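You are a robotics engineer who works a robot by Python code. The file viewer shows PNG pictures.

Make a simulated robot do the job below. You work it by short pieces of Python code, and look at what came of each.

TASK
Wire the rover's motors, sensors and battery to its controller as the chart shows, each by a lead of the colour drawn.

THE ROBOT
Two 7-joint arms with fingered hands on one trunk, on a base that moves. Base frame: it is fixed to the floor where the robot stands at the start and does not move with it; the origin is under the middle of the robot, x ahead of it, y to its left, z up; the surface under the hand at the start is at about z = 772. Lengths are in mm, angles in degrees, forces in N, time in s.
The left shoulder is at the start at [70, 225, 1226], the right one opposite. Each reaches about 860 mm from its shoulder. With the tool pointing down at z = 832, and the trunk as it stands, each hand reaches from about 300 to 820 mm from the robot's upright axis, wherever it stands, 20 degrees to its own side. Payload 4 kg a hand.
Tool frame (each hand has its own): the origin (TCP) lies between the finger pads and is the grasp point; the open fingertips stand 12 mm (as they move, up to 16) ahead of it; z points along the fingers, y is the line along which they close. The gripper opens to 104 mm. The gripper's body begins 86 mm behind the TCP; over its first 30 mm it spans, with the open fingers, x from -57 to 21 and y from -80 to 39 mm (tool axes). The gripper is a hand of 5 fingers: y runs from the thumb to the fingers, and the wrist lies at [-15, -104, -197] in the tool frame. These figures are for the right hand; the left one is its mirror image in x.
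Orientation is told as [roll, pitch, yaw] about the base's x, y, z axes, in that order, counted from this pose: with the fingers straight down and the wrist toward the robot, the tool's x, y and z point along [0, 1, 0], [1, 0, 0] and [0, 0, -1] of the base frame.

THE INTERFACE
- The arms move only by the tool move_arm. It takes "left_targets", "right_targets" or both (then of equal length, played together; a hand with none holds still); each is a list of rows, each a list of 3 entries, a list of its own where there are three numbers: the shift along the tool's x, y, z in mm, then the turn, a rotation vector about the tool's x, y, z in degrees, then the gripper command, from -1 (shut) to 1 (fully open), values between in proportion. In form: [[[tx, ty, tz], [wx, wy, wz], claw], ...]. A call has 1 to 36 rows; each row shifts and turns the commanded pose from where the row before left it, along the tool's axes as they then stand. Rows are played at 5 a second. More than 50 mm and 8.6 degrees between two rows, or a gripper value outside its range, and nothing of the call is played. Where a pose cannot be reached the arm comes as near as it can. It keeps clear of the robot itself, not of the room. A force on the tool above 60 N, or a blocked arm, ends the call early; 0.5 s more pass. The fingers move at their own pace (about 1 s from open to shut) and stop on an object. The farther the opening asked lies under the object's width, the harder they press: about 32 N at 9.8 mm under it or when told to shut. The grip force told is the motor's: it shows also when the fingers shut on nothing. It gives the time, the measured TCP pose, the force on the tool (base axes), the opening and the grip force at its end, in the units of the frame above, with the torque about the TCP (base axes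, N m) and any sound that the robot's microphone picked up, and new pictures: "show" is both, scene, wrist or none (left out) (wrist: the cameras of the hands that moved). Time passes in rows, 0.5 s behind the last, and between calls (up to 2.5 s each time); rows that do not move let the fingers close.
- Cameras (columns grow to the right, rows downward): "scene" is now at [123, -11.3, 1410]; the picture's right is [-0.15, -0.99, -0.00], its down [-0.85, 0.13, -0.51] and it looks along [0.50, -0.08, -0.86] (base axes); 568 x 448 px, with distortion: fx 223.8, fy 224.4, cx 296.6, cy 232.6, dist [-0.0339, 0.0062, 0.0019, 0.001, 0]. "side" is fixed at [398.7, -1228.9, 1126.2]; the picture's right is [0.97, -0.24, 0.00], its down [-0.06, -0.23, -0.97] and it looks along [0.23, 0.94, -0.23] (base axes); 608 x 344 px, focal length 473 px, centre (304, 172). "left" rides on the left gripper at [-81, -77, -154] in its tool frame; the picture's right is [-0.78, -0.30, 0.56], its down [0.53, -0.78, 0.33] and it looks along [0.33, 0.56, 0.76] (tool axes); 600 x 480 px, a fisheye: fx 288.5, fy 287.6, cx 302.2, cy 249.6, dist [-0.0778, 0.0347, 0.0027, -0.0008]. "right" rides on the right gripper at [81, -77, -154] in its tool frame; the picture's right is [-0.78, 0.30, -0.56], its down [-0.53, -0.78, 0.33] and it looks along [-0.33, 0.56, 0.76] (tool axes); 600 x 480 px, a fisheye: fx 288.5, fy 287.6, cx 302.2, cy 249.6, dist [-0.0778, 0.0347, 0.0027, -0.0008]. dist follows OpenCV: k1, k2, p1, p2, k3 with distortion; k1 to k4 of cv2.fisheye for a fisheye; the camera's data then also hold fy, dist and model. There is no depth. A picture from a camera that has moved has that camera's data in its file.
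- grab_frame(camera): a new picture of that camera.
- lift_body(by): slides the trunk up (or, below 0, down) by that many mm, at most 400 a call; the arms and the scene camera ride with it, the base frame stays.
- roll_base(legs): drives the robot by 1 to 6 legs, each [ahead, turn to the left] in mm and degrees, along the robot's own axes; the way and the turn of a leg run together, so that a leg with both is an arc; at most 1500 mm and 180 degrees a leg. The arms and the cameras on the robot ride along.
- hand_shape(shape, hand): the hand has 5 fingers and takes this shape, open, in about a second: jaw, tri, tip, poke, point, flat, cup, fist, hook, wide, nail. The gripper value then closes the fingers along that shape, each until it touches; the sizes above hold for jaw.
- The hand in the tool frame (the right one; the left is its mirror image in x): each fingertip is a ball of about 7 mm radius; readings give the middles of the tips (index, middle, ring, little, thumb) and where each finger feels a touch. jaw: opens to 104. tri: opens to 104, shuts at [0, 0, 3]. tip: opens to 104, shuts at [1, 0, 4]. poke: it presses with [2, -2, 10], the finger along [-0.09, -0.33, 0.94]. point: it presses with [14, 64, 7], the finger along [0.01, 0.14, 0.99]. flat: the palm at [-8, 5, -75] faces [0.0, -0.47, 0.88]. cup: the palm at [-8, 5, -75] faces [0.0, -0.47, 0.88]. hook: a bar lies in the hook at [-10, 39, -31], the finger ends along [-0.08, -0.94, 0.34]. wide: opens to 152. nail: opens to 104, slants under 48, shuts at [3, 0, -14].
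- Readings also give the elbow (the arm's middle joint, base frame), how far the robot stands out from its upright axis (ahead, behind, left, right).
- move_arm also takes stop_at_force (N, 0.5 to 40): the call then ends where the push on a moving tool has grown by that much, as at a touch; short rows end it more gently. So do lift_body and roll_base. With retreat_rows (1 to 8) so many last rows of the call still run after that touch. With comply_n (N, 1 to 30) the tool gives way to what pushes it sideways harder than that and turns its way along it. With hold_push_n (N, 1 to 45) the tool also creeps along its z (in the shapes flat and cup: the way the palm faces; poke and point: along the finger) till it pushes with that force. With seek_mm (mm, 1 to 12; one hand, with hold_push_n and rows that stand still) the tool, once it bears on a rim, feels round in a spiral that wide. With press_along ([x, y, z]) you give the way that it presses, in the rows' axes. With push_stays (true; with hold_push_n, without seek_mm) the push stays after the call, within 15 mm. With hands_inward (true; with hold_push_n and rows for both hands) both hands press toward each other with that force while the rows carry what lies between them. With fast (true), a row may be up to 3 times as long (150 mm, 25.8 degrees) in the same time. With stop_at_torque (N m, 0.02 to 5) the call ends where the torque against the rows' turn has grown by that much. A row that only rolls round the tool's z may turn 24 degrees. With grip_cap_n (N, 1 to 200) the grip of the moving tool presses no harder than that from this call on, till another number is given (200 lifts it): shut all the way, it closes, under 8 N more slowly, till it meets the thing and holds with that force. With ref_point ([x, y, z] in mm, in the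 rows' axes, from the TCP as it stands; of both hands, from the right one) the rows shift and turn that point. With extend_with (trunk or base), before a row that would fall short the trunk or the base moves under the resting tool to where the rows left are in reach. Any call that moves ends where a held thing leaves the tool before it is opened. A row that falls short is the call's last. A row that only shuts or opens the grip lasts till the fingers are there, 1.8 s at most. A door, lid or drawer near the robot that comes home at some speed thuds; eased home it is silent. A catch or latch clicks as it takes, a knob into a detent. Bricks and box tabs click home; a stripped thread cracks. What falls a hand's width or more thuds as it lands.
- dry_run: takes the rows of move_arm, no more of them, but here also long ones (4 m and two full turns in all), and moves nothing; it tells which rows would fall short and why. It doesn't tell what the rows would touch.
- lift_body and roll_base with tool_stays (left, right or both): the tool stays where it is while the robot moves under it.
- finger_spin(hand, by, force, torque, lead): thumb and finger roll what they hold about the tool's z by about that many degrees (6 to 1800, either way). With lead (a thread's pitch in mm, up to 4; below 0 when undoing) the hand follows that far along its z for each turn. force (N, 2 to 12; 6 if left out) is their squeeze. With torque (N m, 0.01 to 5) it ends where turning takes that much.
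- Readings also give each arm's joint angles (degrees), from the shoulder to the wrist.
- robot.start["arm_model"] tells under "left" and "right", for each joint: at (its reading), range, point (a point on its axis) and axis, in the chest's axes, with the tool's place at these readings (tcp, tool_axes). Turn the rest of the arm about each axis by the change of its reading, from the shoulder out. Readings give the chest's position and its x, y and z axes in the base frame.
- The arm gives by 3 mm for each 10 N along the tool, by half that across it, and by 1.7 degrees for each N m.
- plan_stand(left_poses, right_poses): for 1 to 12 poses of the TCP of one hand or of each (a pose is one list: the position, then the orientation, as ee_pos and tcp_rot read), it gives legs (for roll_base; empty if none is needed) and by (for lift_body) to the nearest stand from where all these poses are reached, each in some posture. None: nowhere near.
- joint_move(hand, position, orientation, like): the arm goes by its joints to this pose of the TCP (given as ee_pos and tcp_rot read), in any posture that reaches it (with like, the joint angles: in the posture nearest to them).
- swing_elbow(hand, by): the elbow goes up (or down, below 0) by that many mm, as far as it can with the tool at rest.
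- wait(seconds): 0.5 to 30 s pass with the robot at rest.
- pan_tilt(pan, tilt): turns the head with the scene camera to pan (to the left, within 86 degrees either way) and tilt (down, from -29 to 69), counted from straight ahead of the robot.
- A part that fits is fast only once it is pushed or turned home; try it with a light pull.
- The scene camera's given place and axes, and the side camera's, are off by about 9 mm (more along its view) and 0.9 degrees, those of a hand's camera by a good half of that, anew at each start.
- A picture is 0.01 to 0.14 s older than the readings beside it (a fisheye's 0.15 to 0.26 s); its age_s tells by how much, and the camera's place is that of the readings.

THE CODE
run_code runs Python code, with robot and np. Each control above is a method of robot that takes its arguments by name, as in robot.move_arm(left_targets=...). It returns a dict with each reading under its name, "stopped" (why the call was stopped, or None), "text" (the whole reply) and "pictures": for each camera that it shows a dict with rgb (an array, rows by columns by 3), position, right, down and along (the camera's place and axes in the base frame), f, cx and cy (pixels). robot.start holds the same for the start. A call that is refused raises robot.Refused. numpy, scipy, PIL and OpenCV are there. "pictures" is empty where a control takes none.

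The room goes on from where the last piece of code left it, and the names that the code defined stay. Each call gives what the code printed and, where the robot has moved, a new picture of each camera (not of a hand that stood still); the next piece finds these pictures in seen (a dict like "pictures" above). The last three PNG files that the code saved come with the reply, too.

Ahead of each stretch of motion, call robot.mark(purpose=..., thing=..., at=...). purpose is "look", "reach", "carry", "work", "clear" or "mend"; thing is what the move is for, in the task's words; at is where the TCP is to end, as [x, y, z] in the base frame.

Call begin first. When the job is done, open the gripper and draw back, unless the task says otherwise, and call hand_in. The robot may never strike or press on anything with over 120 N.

Request:
begin()

```text
The code runs in /workdir/runs/start0.
t: 0.0
left_ee_pos: [527.8, 124.6, 1010.0]
left_tcp_rot: [0.0, 0.0, 0.1]
left_ft_force: [0.0, 0.4, -0.2]
left_torque: [0.03, 0.01, 0.0]
left_finger_gap: 103.6
left_finger_force: 0.1
left_shape: jaw
left_fingertips: [[-5.8, 57.2, 2.8], [11.1, 58.6, 3.7], [29.2, 60.5, -0.4], [43.4, 58.0, -19.0], [0.3, -59.3, 2.5]]
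left_joint angles: [31.5, -1.1, -15.7, 118.1, -2.8, -113.1, 14.4]
left_elbow: [260.2, 216.4, 954.2]
right_ee_pos: [543.1, -264.7, 1036.9]
right_tcp_rot: [0.0, 0.0, 0.0]
right_ft_force: [-0.5, 0.2, -0.2]
right_torque: [-0.03, 0.0, 0.01]
right_finger_gap: 103.6
right_finger_force: 0.1
right_shape: jaw
right_fingertips: [[5.7, 58.7, 2.8], [-11.0, 59.5, 3.5], [-27.6, 59.4, 0.2], [-43.1, 57.6, -19.4], [0.0, -59.6, 2.2]]
right_joint angles: [36.4, 29.5, -10.6, 116.1, 30.3, -107.0, 22.2]
right_elbow: [254.9, -384.4, 1004.3]
trunk travel left (down, up): [-721.0, 219.0]
robot x, y, heading: [-2.3, -3.6, 0.3]
stands out: [619.0, 270.0, 308.0, 458.0]
chest position: [1.7, 0.1, 1226.1]
chest axes: [[1.0, 0.0, -0.0002], [0.0, 1.0, 0.0001], [0.0002, -0.0001, 1.0]]
head pan, tilt: [-8.7, 59.6]
at 0 s; pictures: scene, right, left, side
```

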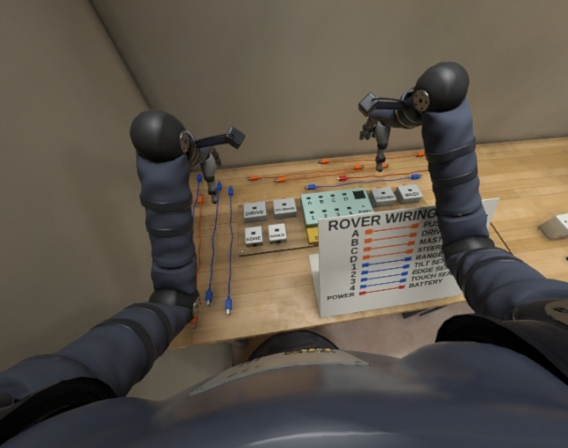

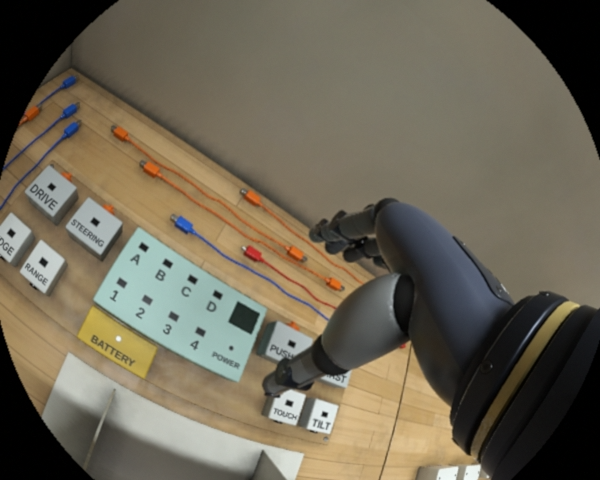

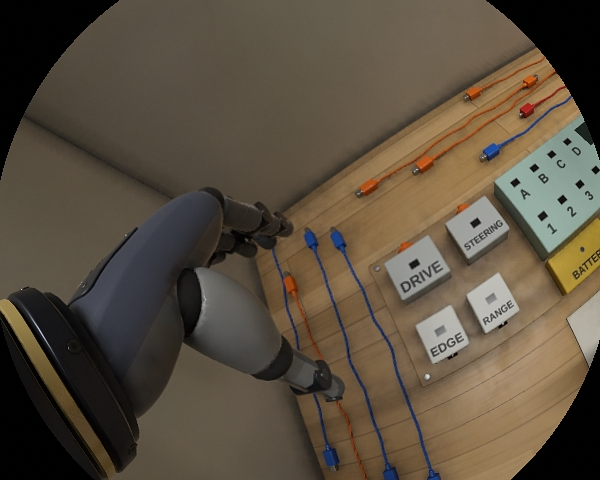

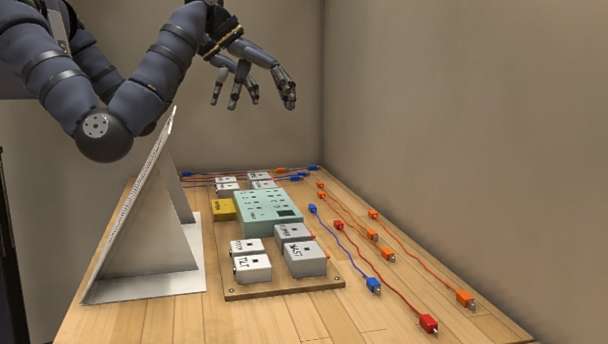

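```python
import cv2, os, json
from PIL import Image
S=robot.start
print(S.keys())
for k,v in S['pictures'].items():
    print(k,{a:(b if a!='rgb' else b.shape) for a,b in v.items()})
print(S['arm_model'])
def save(img,name,box=None,s=3):
    if box: img=img[box[1]:box[3],box[0]:box[2]]
    im=cv2.resize(img,None,fx=s,fy=s,interpolation=cv2.INTER_CUBIC)
    Image.fromarray(im).save(name)
P0=S['pictures']
save(P0['scene']['rgb'],'a.png',(170,130,520,330),4)
save(P0['right']['rgb'],'b.png',(0,50,420,480),3)
save(P0['left']['rgb'],'c.png',(240,40,600,480),3)
print(os.getcwd())
```

```text
dict_keys(['stopped', 'text', 't', 'left_ee_pos', 'left_tcp_rot', 'left_ft_force', 'left_torque', 'left_finger_gap', 'left_finger_force', 'left_shape', 'left_fingertips', 'left_joint angles', 'left_elbow', 'right_ee_pos', 'right_tcp_rot', 'right_ft_force', 'right_torque', 'right_finger_gap', 'right_finger_force', 'right_shape', 'right_fingertips', 'right_joint angles', 'right_elbow', 'trunk travel left (down, up)', 'robot x, y, heading', 'stands out', 'chest position', 'chest axes', 'head pan, tilt', 'pictures', 'arm_model'])
scene {'position': array([ 123. ,  -11.3, 1410. ]), 'right': array([-1.514e-01, -9.885e-01, -1.000e-04]), 'down': array([-0.8523,  0.1305, -0.5065]), 'along': array([ 0.5007, -0.0766, -0.8622]), 'f': 223.8, 'cx': 296.6, 'cy': 232.6, 'fy': 224.4, 'dist': array([-0.0339,  0.0062,  0.0019,  0.001 ,  0.    ]), 'model': 'radial', 'age_s': 0.024, 'rgb': (448, 568, 3)}
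right {'position': array([ 467.1, -184.4, 1192.7]), 'right': array([ 0.2959, -0.7764,  0.5564]), 'down': array([-0.7777, -0.5341, -0.3316]), 'along': array([ 0.5546, -0.3347, -0.7619]), 'f': 288.5, 'cx': 302.2, 'cy': 249.6, 'fy': 287.6, 'dist': array([-0.0778,  0.0347,  0.0027, -0.0008]), 'model': 'fisheye', 'age_s': 0.237, 'rgb': (480, 600, 3)}
left {'position': array([ 451.3,   42.3, 1163.7]), 'right': array([-0.2967, -0.7761, -0.5563]), 'down': array([-0.7771,  0.5349, -0.3317]), 'along': array([ 0.555 ,  0.334 , -0.7618]), 'f': 288.5, 'cx': 302.2, 'cy': 249.6, 'fy': 287.6, 'dist': array([-0.0778,  0.0347,  0.0027, -0.0008]), 'model': 'fisheye', 'age_s': 0.189, 'rgb': (480, 600, 3)}
side {'position': array([  398.7, -1228.9,  1126.2]), 'right': array([ 0.9707, -0.2403,  0.    ]), 'down': array([-0.0565, -0.2281, -0.972 ]), 'along': array([ 0.2336,  0.9435, -0.235 ]), 'f': 472.6, 'cx': 304.0, 'cy': 172.0, 'age_s': 0.024, 'rgb': (344, 608, 3)}
{'left': {'at': [31.48, -1.13, -15.65, 118.11, -2.8, -113.08, 14.39], 'range': [[-66.0, 170.0], [-23.0, 147.0], [-147.0, 147.0], [2.0, 144.0], [-164.0, 164.0], [-115.0, 115.0], [-172.0, 172.0]], 'point': [[69.8, 155.1, 0.1], [69.8, 225.1, 0.1], [121.5, 223.1, -84.3], [258.5, 213.2, -271.1], [322.6, 187.6, -197.1], [422.9, 139.4, -18.1], [456.0, 139.4, -62.0]], 'axis': [[0.0, -1.0, 0.0001], [0.8528, 0.0, 0.5223], [-0.5222, 0.0198, 0.8526], [-0.24, -0.9627, -0.1247], [-0.4757, 0.2286, -0.8494], [-0.1985, -0.9686, -0.1495], [-0.6019, 0.0, 0.7986]], 'slides': [False, False, False, False, False, False, False], 'tcp': [527.3, 124.4, -215.3], 'tool_axes': [[0.0, 1.0, 0.0], [1.0, 0.0, 0.0001], [0.0001, 0.0, -1.0]]}, 'right': {'at': [36.4, 29.52, -10.64, 116.1, 30.28, -107.0, 22.19], 'range': [[-66.0, 170.0], [-23.0, 147.0], [-147.0, 147.0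], [2.0, 144.0], [-164.0, 164.0], [-115.0, 115.0], [-172.0, 172.0]], 'point': [[69.8, -154.9, 0.1], [69.8, -224.9, 0.1], [120.9, -273.7, -69.2], [257.1, -384.3, -220.8], [326.6, -355.9, -152.9], [438.6, -279.8, 8.6], [471.7, -279.8, -35.3]], 'axis': [[0.0, -1.0, 0.0001], [-0.8048, 0.0, -0.5935], [0.5165, -0.4928, -0.7003], [-0.1389, -0.8552, 0.4993], [0.5316, 0.361, 0.7662], [0.3014, -0.926, 0.2272], [0.6015, -0.0002, -0.7988]], 'slides': [False, False, False, False, False, False, False], 'tcp': [543.0, -264.8, -188.7], 'tool_axes': [[0.0003, 1.0, 0.0], [1.0, -0.0003, -0.0004], [-0.0004, 0.0, -1.0]]}}
/workdir/runs/start0
at 0 s; pictures: a.png, b.png, c.png
```

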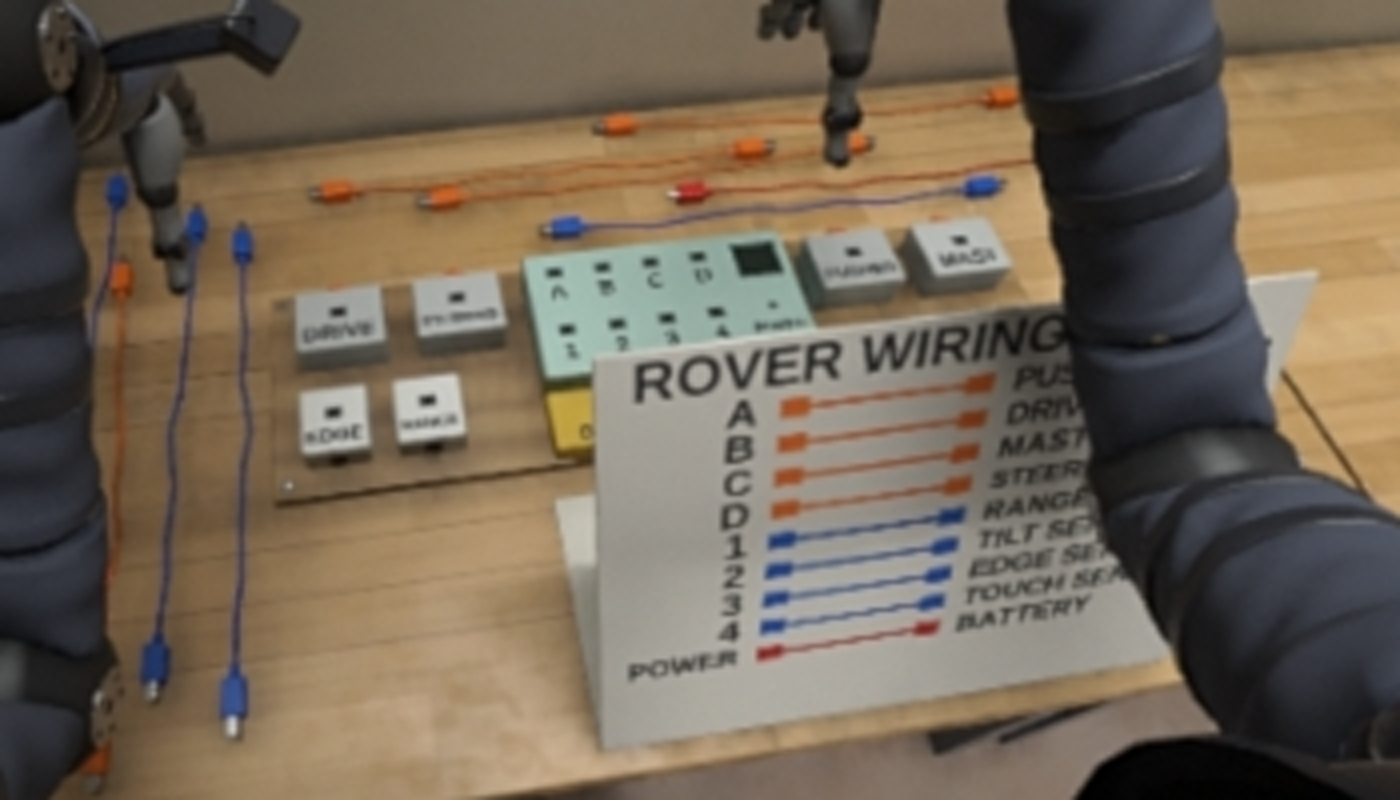

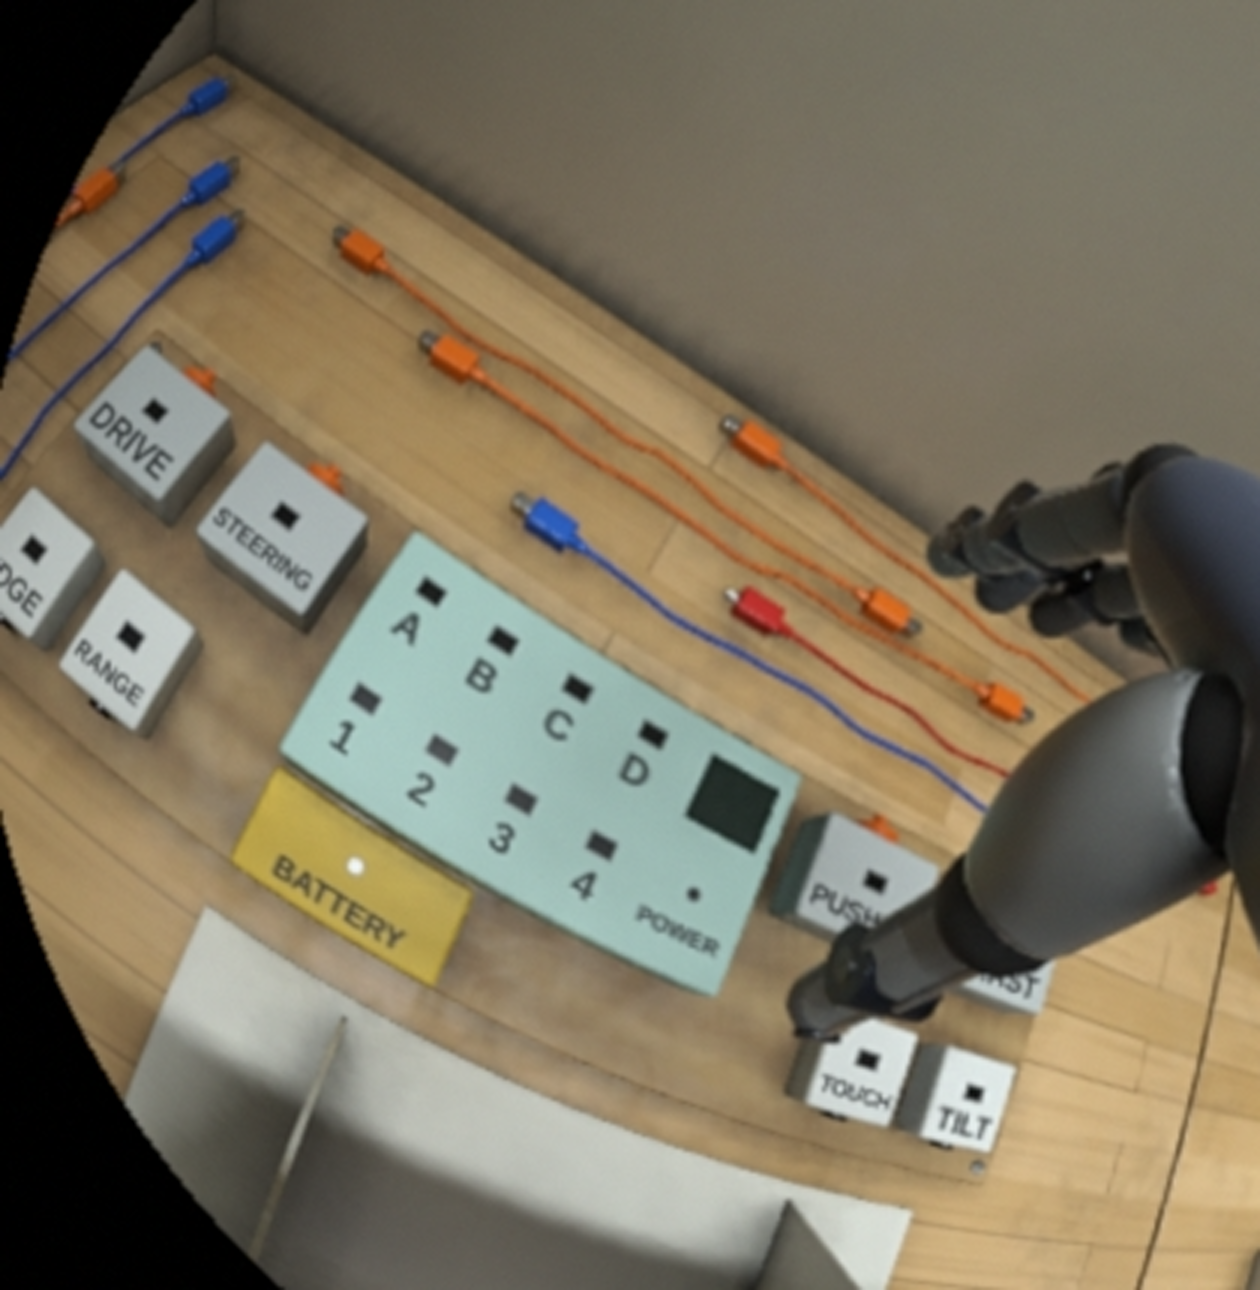

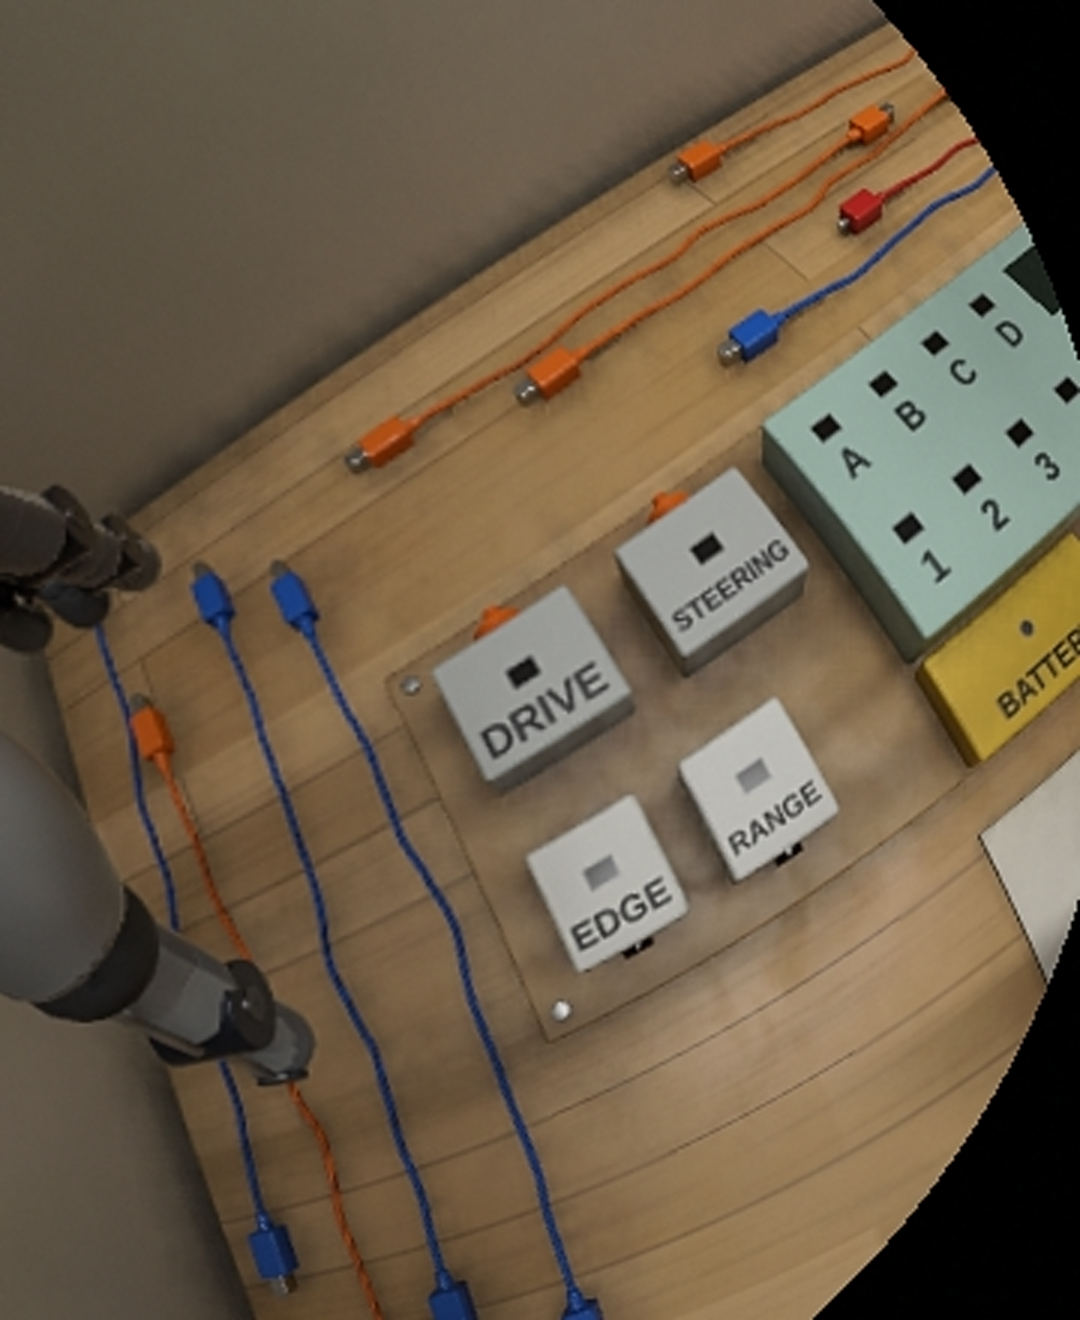

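```python
from scipy.spatial.transform import Rotation as Rot
from scipy.optimize import least_squares
np.set_printoptions(precision=2,suppress=True,linewidth=160)
def camR(c):
    R=np.array([c['right'],c['down'],c['along']],float).T
    u,s,vt=np.linalg.svd(R); return u@vt
def proj_cam(c,Pc):
    Pc=np.atleast_2d(Pc); f=c['f']; fy=c.get('fy',f); m=c.get('model')
    if m=='fisheye':
        r=np.hypot(Pc[:,0],Pc[:,1])+1e-12; th=np.arctan2(r,Pc[:,2]); k=c['dist']
        td=th*(1+k[0]*th**2+k[1]*th**4+k[2]*th**6+k[3]*th**8)
        x=td*Pc[:,0]/r; y=td*Pc[:,1]/r
    else:
        x=Pc[:,0]/Pc[:,2]; y=Pc[:,1]/Pc[:,2]
        if m=='radial':
            k1,k2,p1,p2,k3=c['dist']; r2=x*x+y*y; q=1+k1*r2+k2*r2**2+k3*r2**3
            x,y=x*q+2*p1*x*y+p2*(r2+2*x*x), y*q+p1*(r2+2*y*y)+2*p2*x*y
    return np.c_[f*x+c['cx'],fy*y+c['cy']]
def proj(c,P):
    return proj_cam(c,(np.atleast_2d(P)-np.array(c['position']))@camR(c))
def ray_cam(c,uv):
    f=c['f']; fy=c.get('fy',f); m=c.get('model')
    x=(uv[0]-c['cx'])/f; y=(uv[1]-c['cy'])/fy
    if m=='fisheye':
        td=np.hypot(x,y)+1e-12; th=td; k=c['dist']
        for i in range(30): th=td/(1+k[0]*th**2+k[1]*th**4+k[2]*th**6+k[3]*th**8)
        d=np.array([np.sin(th)*x/td,np.sin(th)*y/td,np.cos(th)])
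    elif m=='radial':
        p=cv2.undistortPoints(np.array([[[x,y]]],float),np.eye(3),np.array(c['dist']))[0,0]; d=np.array([p[0],p[1],1])
    else: d=np.array([x,y,1.])
    return d/np.linalg.norm(d)
def ray(c,uv): return camR(c)@ray_cam(c,uv)
def onz(c,uv,z):
    d=ray(c,uv); p=np.array(c['position']); return p+d*(z-p[2])/d[2]
def tri(obs):
    A=np.zeros((3,3)); b=np.zeros(3)
    for c,uv in obs:
        d=ray(c,uv); M=np.eye(3)-np.outer(d,d); A+=M; b+=M@np.array(c['position'])
    X=np.linalg.solve(A,b)
    return X,[np.linalg.norm(np.cross(X-np.array(c['position']),ray(c,uv))) for c,uv in obs]
def ortho(c,z,xr,yr,s=2,grid=50):
    # picture: up=+x, left=+y
    xs=np.arange(xr[1],xr[0],-1/s); ys=np.arange(yr[1],yr[0],-1/s)
    X,Y=np.meshgrid(xs,ys,indexing='ij')
    uv=proj(c,np.c_[X.ravel(),Y.ravel(),np.full(X.size,z)]).reshape(X.shape+(2,)).astype(np.float32)
    im=cv2.remap(c['rgb'],uv[...,0],uv[...,1],cv2.INTER_CUBIC)
    if grid:
        for x in range(int(np.ceil(xr[0]/grid)*grid),int(xr[1])+1,grid):
            r=int((xr[1]-x)*s); cv2.putText(im,str(x),(2,r-2),0,0.45,(255,255,0),1)
            for y in range(int(np.ceil(yr[0]/grid)*grid),int(yr[1])+1,grid):
                cc=int((yr[1]-y)*s); cv2.drawMarker(im,(cc,r),(255,255,255),cv2.MARKER_CROSS,7,1)
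        for y in range(int(np.ceil(yr[0]/grid)*grid),int(yr[1])+1,grid):
            cv2.putText(im,str(y),(int((yr[1]-y)*s)+2,14),0,0.45,(255,255,0),1)
    return im
L,Rr,Sc,Sd=P0['left'],P0['right'],P0['scene'],P0['side']
fl=lambda u,v:(240+(u+.5)/3-.5,40+(v+.5)/3-.5); fr=lambda u,v:((u+.5)/3-.5,50+(v+.5)/3-.5); fs=lambda u,v:(170+(u+.5)/4-.5,130+(v+.5)/4-.5)
pts={'A':((825,428),(431,591),(554,272)),'B':((882,384),(503,640),(603,267)),'C':((934,343),(577,688),(651,262)),'D':((981,305),(652,735),(698,257)),
'1':((907,528),(365,699),(567,329)),'2':((966,479),(441,750),(617,324)),'3':((1019,433),(521,799),(667,318)),'4':((1066,390),(601,846),(716,312)),
'DRIVE':((523,671),(155,411),(338,312)),'STEER':((706,548),(285,516),(457,298)),'EDGE':((601,872),(34,549),(334,412)),'RANGE':((753,775),(131,636),(428,400)),'BAT':((1027,628),(355,866),None)}
for k,(a,b,c) in pts.items():
    o=[(L,fl(*a)),(Rr,fr(*b))]
    X,e=tri(o); print(k,X,np.array(e),end=' ')
    if c: X,e=tri(o+[(Sc,fs(*c))]); print(X,np.array(e),end='')
    print()
Image.fromarray(ortho(L,778,(280,780),(-250,350),2)).save('a.png')
Image.fromarray(ortho(Rr,778,(380,780),(-500,300),2)).save('b.png')
Image.fromarray(ortho(Sc,778,(200,780),(-550,350),1.6)).save('c.png')
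```

```text
A [ 596.21 -129.52  816.07] [0.97 0.97] [ 596.2  -127.23  817.06] [1.68 2.81 4.  ]
B [ 595.76 -171.04  816.89] [0.78 0.78] [ 595.6  -168.91  817.58] [1.55 2.39 3.52]
C [ 595.03 -212.06  818.29] [0.57 0.57] [ 594.76 -210.08  818.57] [1.53 2.05 3.28]
D [ 594.43 -253.16  818.97] [0.58 0.58] [ 593.97 -251.01  819.36] [1.53 2.12 3.34]
1 [ 536.4  -129.61  814.93] [0.6 0.6] [ 536.5  -127.23  816.61] [1.39 2.83 4.  ]
2 [ 535.96 -171.12  816.15] [0.26 0.26] [ 535.92 -168.65  817.02] [1.66 2.55 4.03]
3 [ 535.82 -212.75  816.75] [0.16 0.16] [ 535.64 -210.19  817.72] [1.55 2.47 3.86]
4 [ 535.51 -254.04  817.16] [0.06 0.06] [ 535.17 -251.18  818.59] [1.26 2.54 3.69]
DRIVE [587.46  56.14 807.45] [2.34 2.34] [588.26  58.   807.31] [2.24 3.52 3.48]
STEER [586.1  -44.82 810.08] [1.69 1.69] [586.59 -42.77 809.83] [2.28 2.89 3.82]
EDGE [494.65  67.49 797.  ] [1.11 1.11] [495.22  67.9  800.45] [0.55 2.98 3.29]
RANGE [494.39  -9.34 799.58] [0.69 0.69] [494.91  -7.69 801.52] [1.32 2.7  3.8 ]
BAT [ 470.12 -159.43  797.16] [0.24 0.24]
at 0 s; pictures: a.png, b.png, c.png
```

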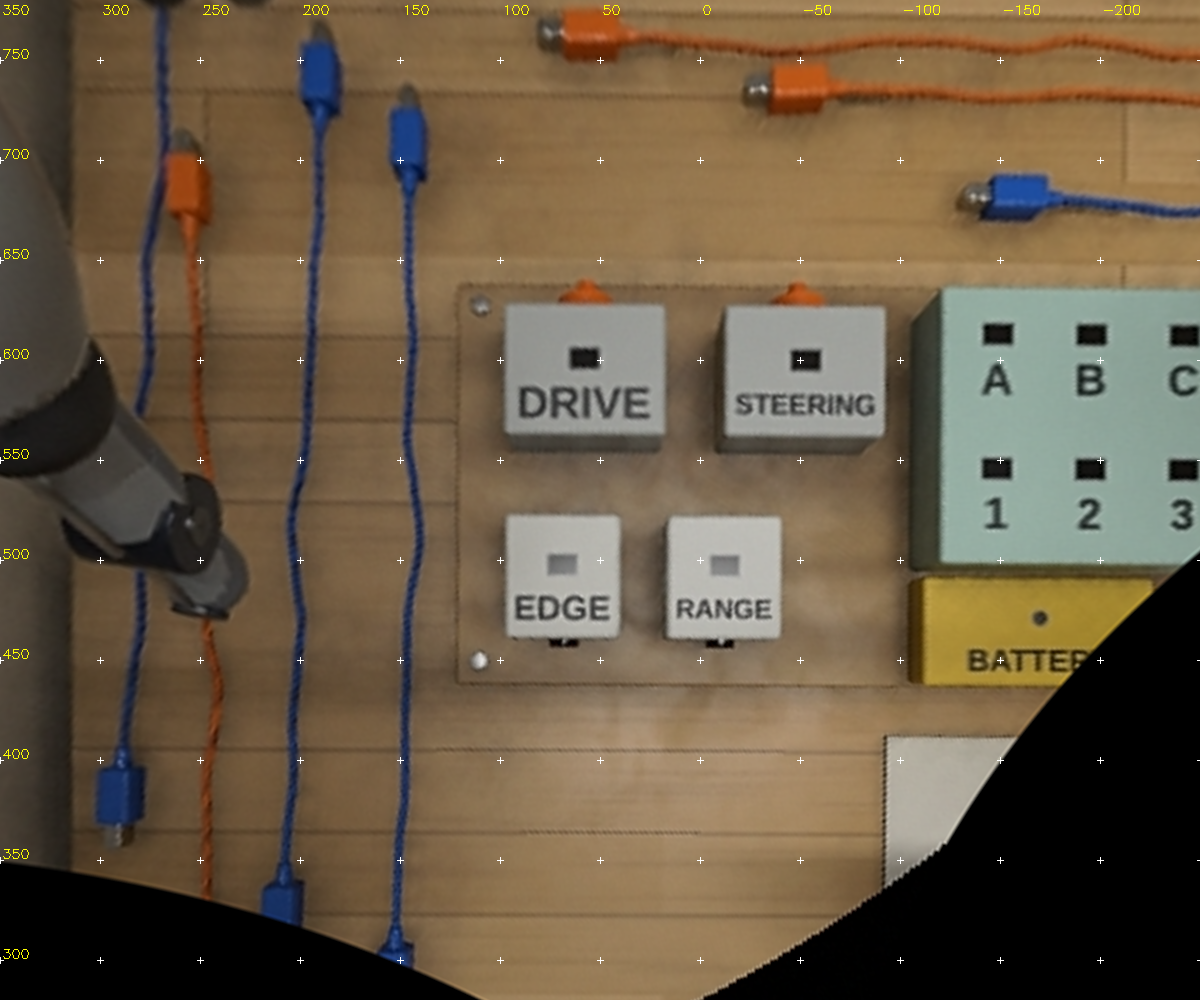

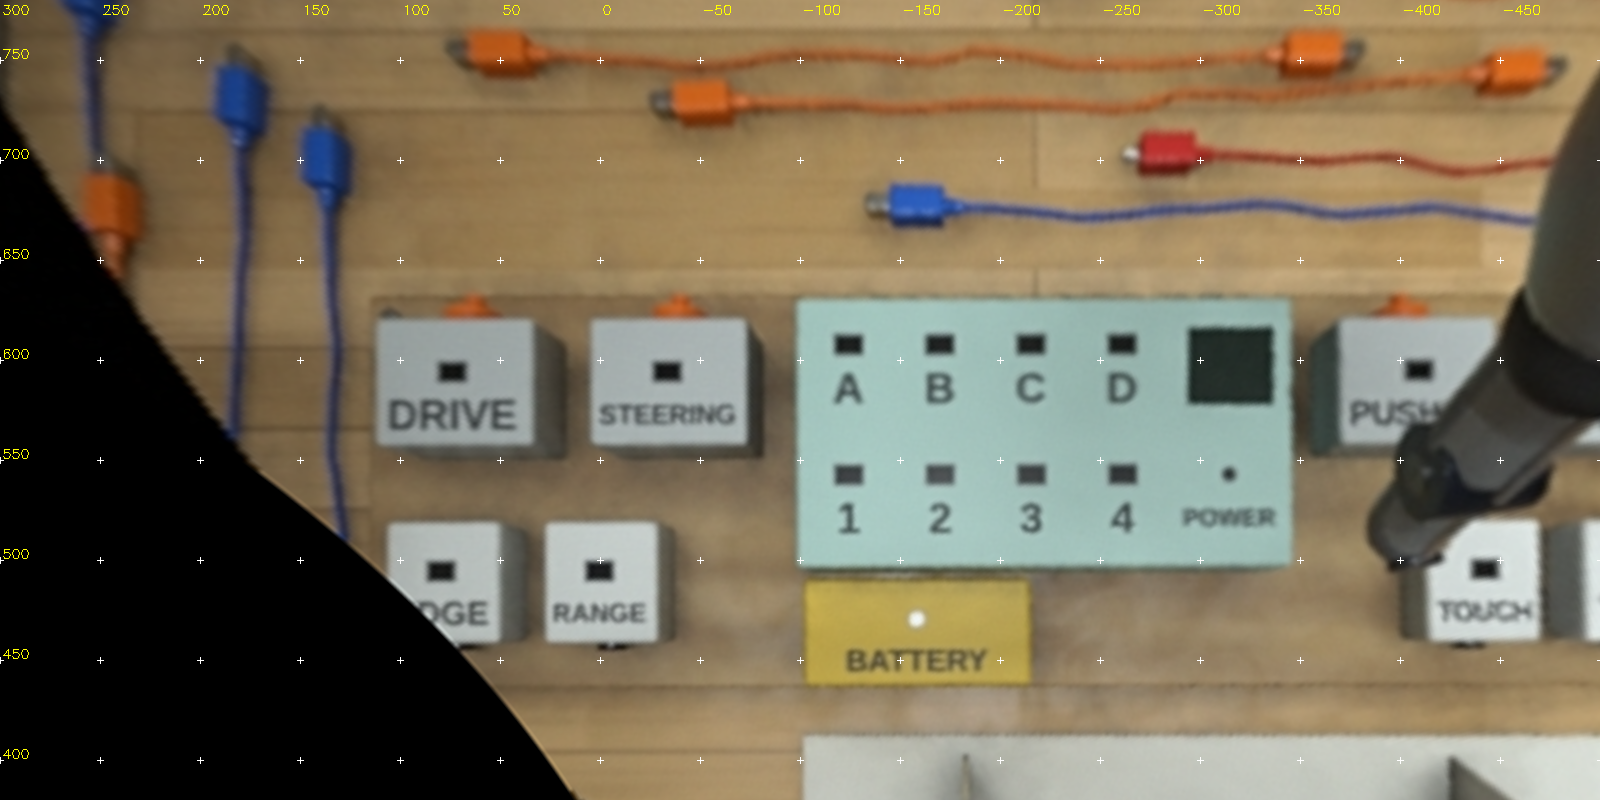

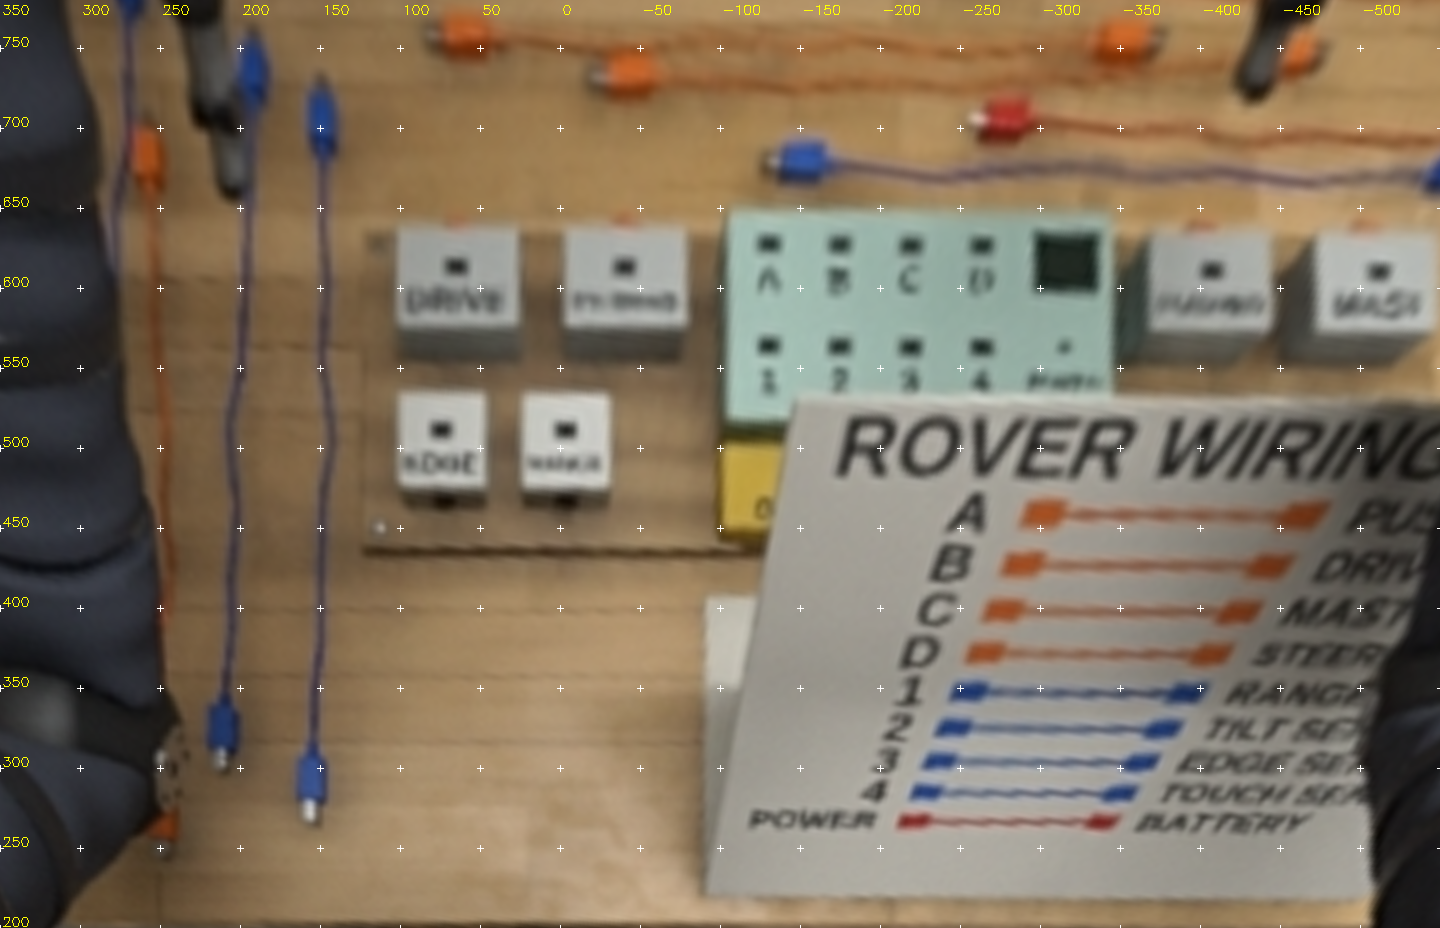

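```python
save(Sd['rgb'],'a.png',(160,150,560,344),4)
Image.fromarray(ortho(Sc,778,(550,900),(-750,350),1.5)).save('b.png')
Image.fromarray(ortho(Rr,778,(350,900),(-750,-100),2)).save('c.png')
print(S['text'])
print([m for m in dir(robot) if not m.startswith('_')])
import inspect
for m in ['move_arm','mark','joint_move','dry_run','plan_stand','hand_shape','grab_frame','roll_base','lift_body','pan_tilt','swing_elbow']:
    try: print(m,inspect.signature(getattr(robot,m)))
    except Exception as e: print(m,e)
```

```text
t: 0.0
left_ee_pos: [527.8, 124.6, 1010.0]
left_tcp_rot: [0.0, 0.0, 0.1]
left_ft_force: [0.0, 0.4, -0.2]
left_torque: [0.03, 0.01, 0.0]
left_finger_gap: 103.6
left_finger_force: 0.1
left_shape: jaw
left_fingertips: [[-5.8, 57.2, 2.8], [11.1, 58.6, 3.7], [29.2, 60.5, -0.4], [43.4, 58.0, -19.0], [0.3, -59.3, 2.5]]
left_joint angles: [31.5, -1.1, -15.7, 118.1, -2.8, -113.1, 14.4]
left_elbow: [260.2, 216.4, 954.2]
right_ee_pos: [543.1, -264.7, 1036.9]
right_tcp_rot: [0.0, 0.0, 0.0]
right_ft_force: [-0.5, 0.2, -0.2]
right_torque: [-0.03, 0.0, 0.01]
right_finger_gap: 103.6
right_finger_force: 0.1
right_shape: jaw
right_fingertips: [[5.7, 58.7, 2.8], [-11.0, 59.5, 3.5], [-27.6, 59.4, 0.2], [-43.1, 57.6, -19.4], [0.0, -59.6, 2.2]]
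right_joint angles: [36.4, 29.5, -10.6, 116.1, 30.3, -107.0, 22.2]
right_elbow: [254.9, -384.4, 1004.3]
trunk travel left (down, up): [-721.0, 219.0]
robot x, y, heading: [-2.3, -3.6, 0.3]
stands out: [619.0, 270.0, 308.0, 458.0]
chest position: [1.7, 0.1, 1226.1]
chest axes: [[1.0, 0.0, -0.0002], [0.0, 1.0, 0.0001], [0.0002, -0.0001, 1.0]]
head pan, tilt: [-8.7, 59.6]
['Refused', 'start']
move_arm (**given)
mark (**given)
joint_move (**given)
dry_run (**given)
plan_stand (**given)
hand_shape (**given)
grab_frame (**given)
roll_base (**given)
lift_body (**given)
pan_tilt (**given)
swing_elbow (**given)
at 0 s; pictures: a.png, b.png, c.png
```

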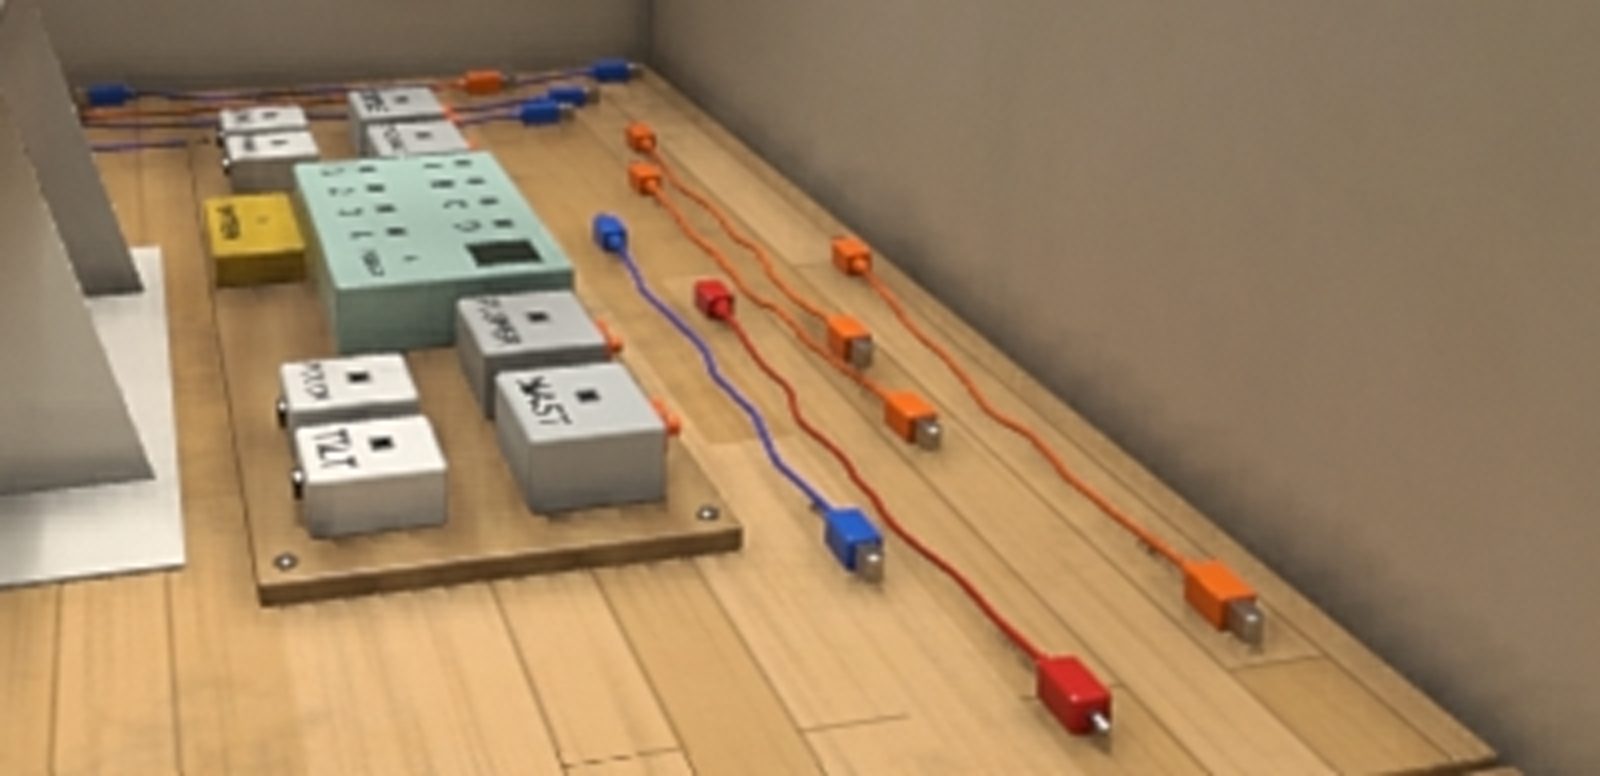

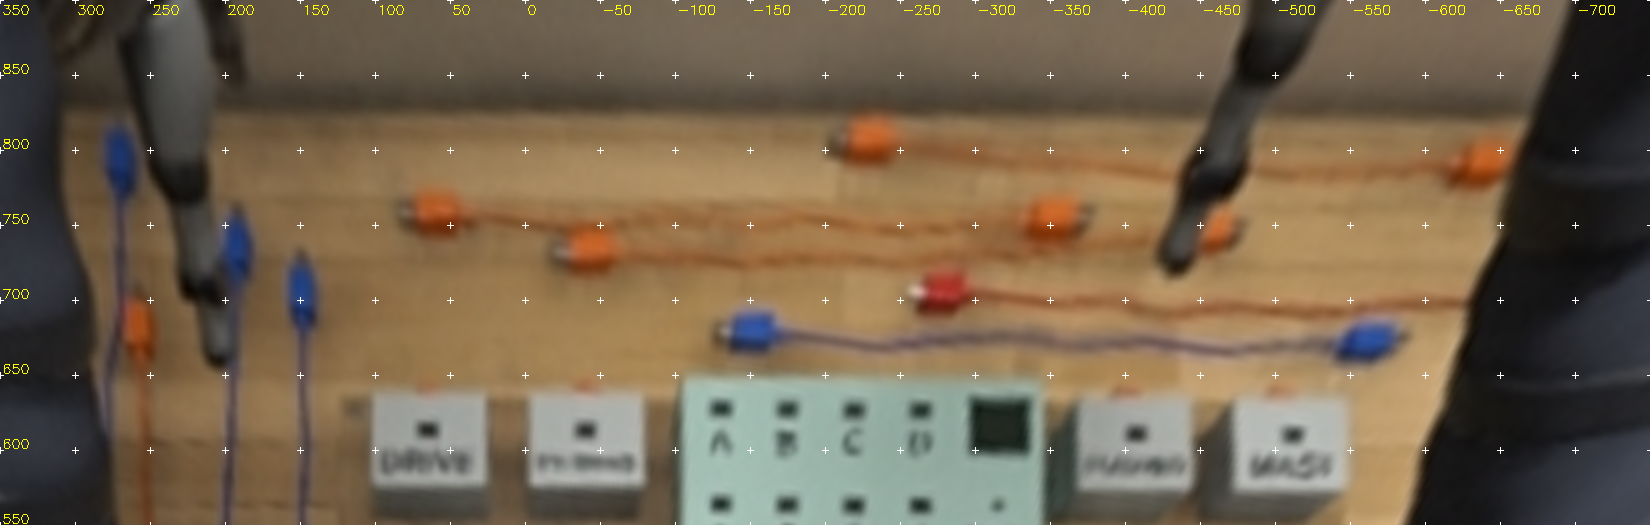

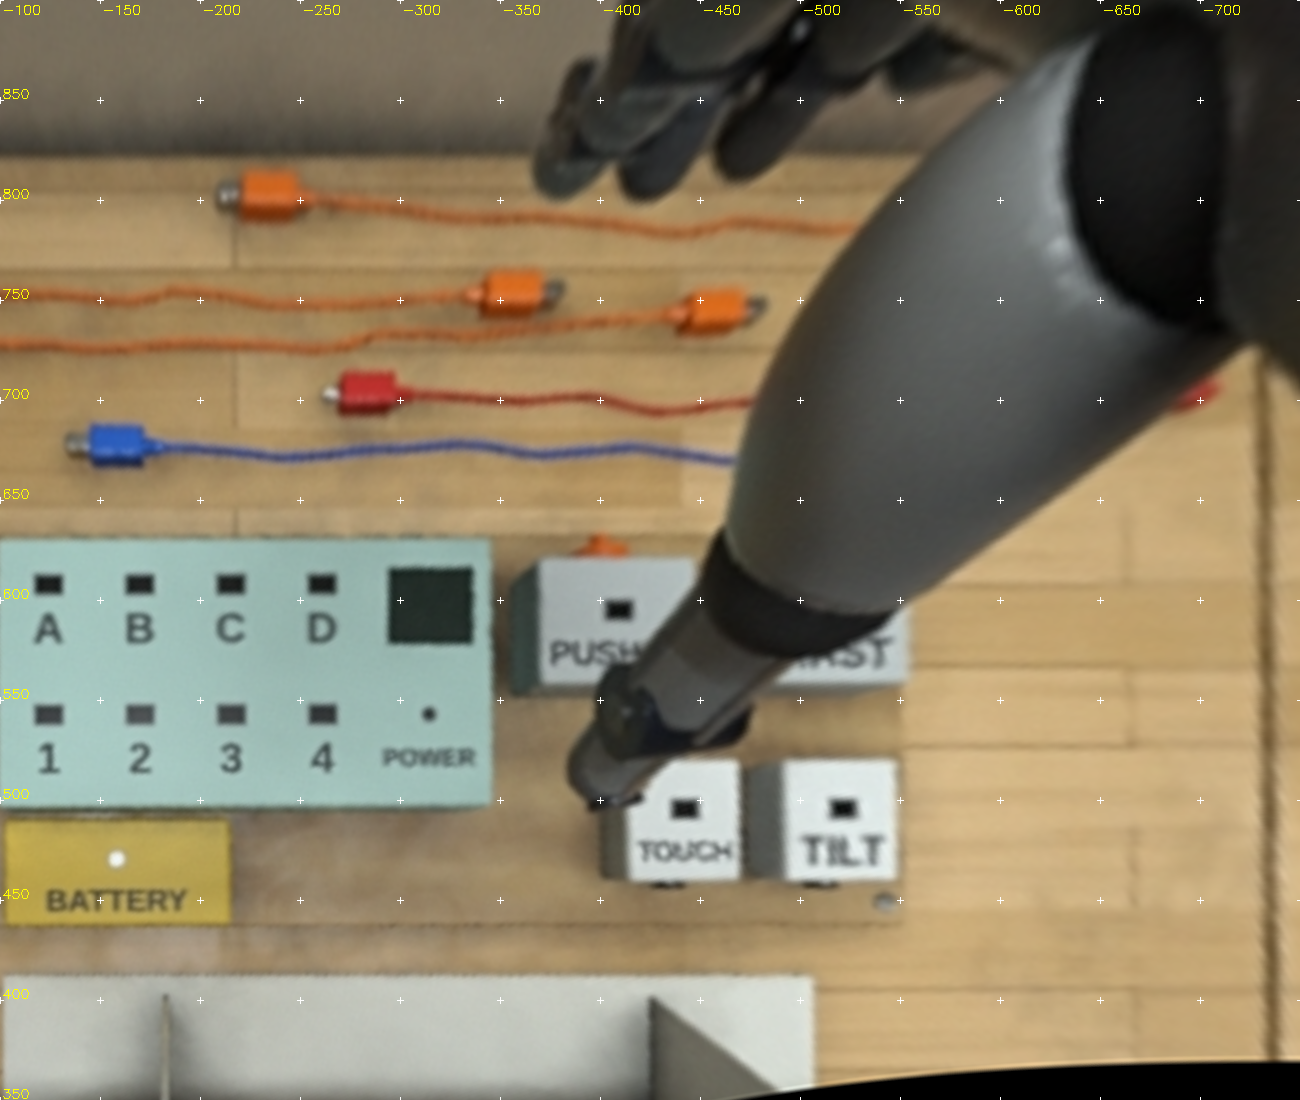

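```python
save(Sd['rgb'],'a.png',(0,0,360,344),4)
g=np.clip(255*(Sc['rgb']/255.)**0.6,0,255).astype(np.uint8)
save(g,'b.png',None,2.5)
r=robot.dry_run(right_targets=[[[0,250,250],[0,0,0],1]])
print(r)
print(robot.plan_stand(right_poses=[[[790,-640,780],[-45,0,0]],[[800,-230,780],[45,0,0]]]))
```

```text
{'stopped': None, 'text': 'right hand would fall short: row 1 (row 1: the arm is stretched; short by 28.0 mm and 0.0 degrees; the last pose is in reach with the trunk moved by -100.0 mm; with extend_with the robot looks for a place from which the rows are in reach)\nright fingertips at the last pose, as now bent (base frame): [[851.0, -259.0, 784.0], [852.0, -276.0, 783.0], [852.0, -293.0, 787.0], [850.0, -308.0, 806.0], [734.0, -265.0, 785.0]]', 'right hand would fall short': 'row 1 (row 1: the arm is stretched; short by 28.0 mm and 0.0 degrees; the last pose is in reach with the trunk moved by -100.0 mm; with extend_with the robot looks for a place from which the rows are in reach)', 'right fingertips at the last pose, as now bent (base frame)': [[851.0, -259.0, 784.0], [852.0, -276.0, 783.0], [852.0, -293.0, 787.0], [850.0, -308.0, 806.0], [734.0, -265.0, 785.0]], 'pictures': {}}
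Traceback (most recent call last):
  File "code4", line 7, in <module>
    print(robot.plan_stand(right_poses=[[[790,-640,780],[-45,0,0]],[[800,-230,780],[45,0,0]]]))
          ~~~~~~~~~~~~~~~~^^^^^^^^^^^^^^^^^^^^^^^^^^^^^^^^^^^^^^^^^^^^^^^^^^^^^^^^^^^^^^^^^^^^
Refused: a pose must be a list of 6 entries
at 0 s; pictures: scene, side, a.png, b.png
```

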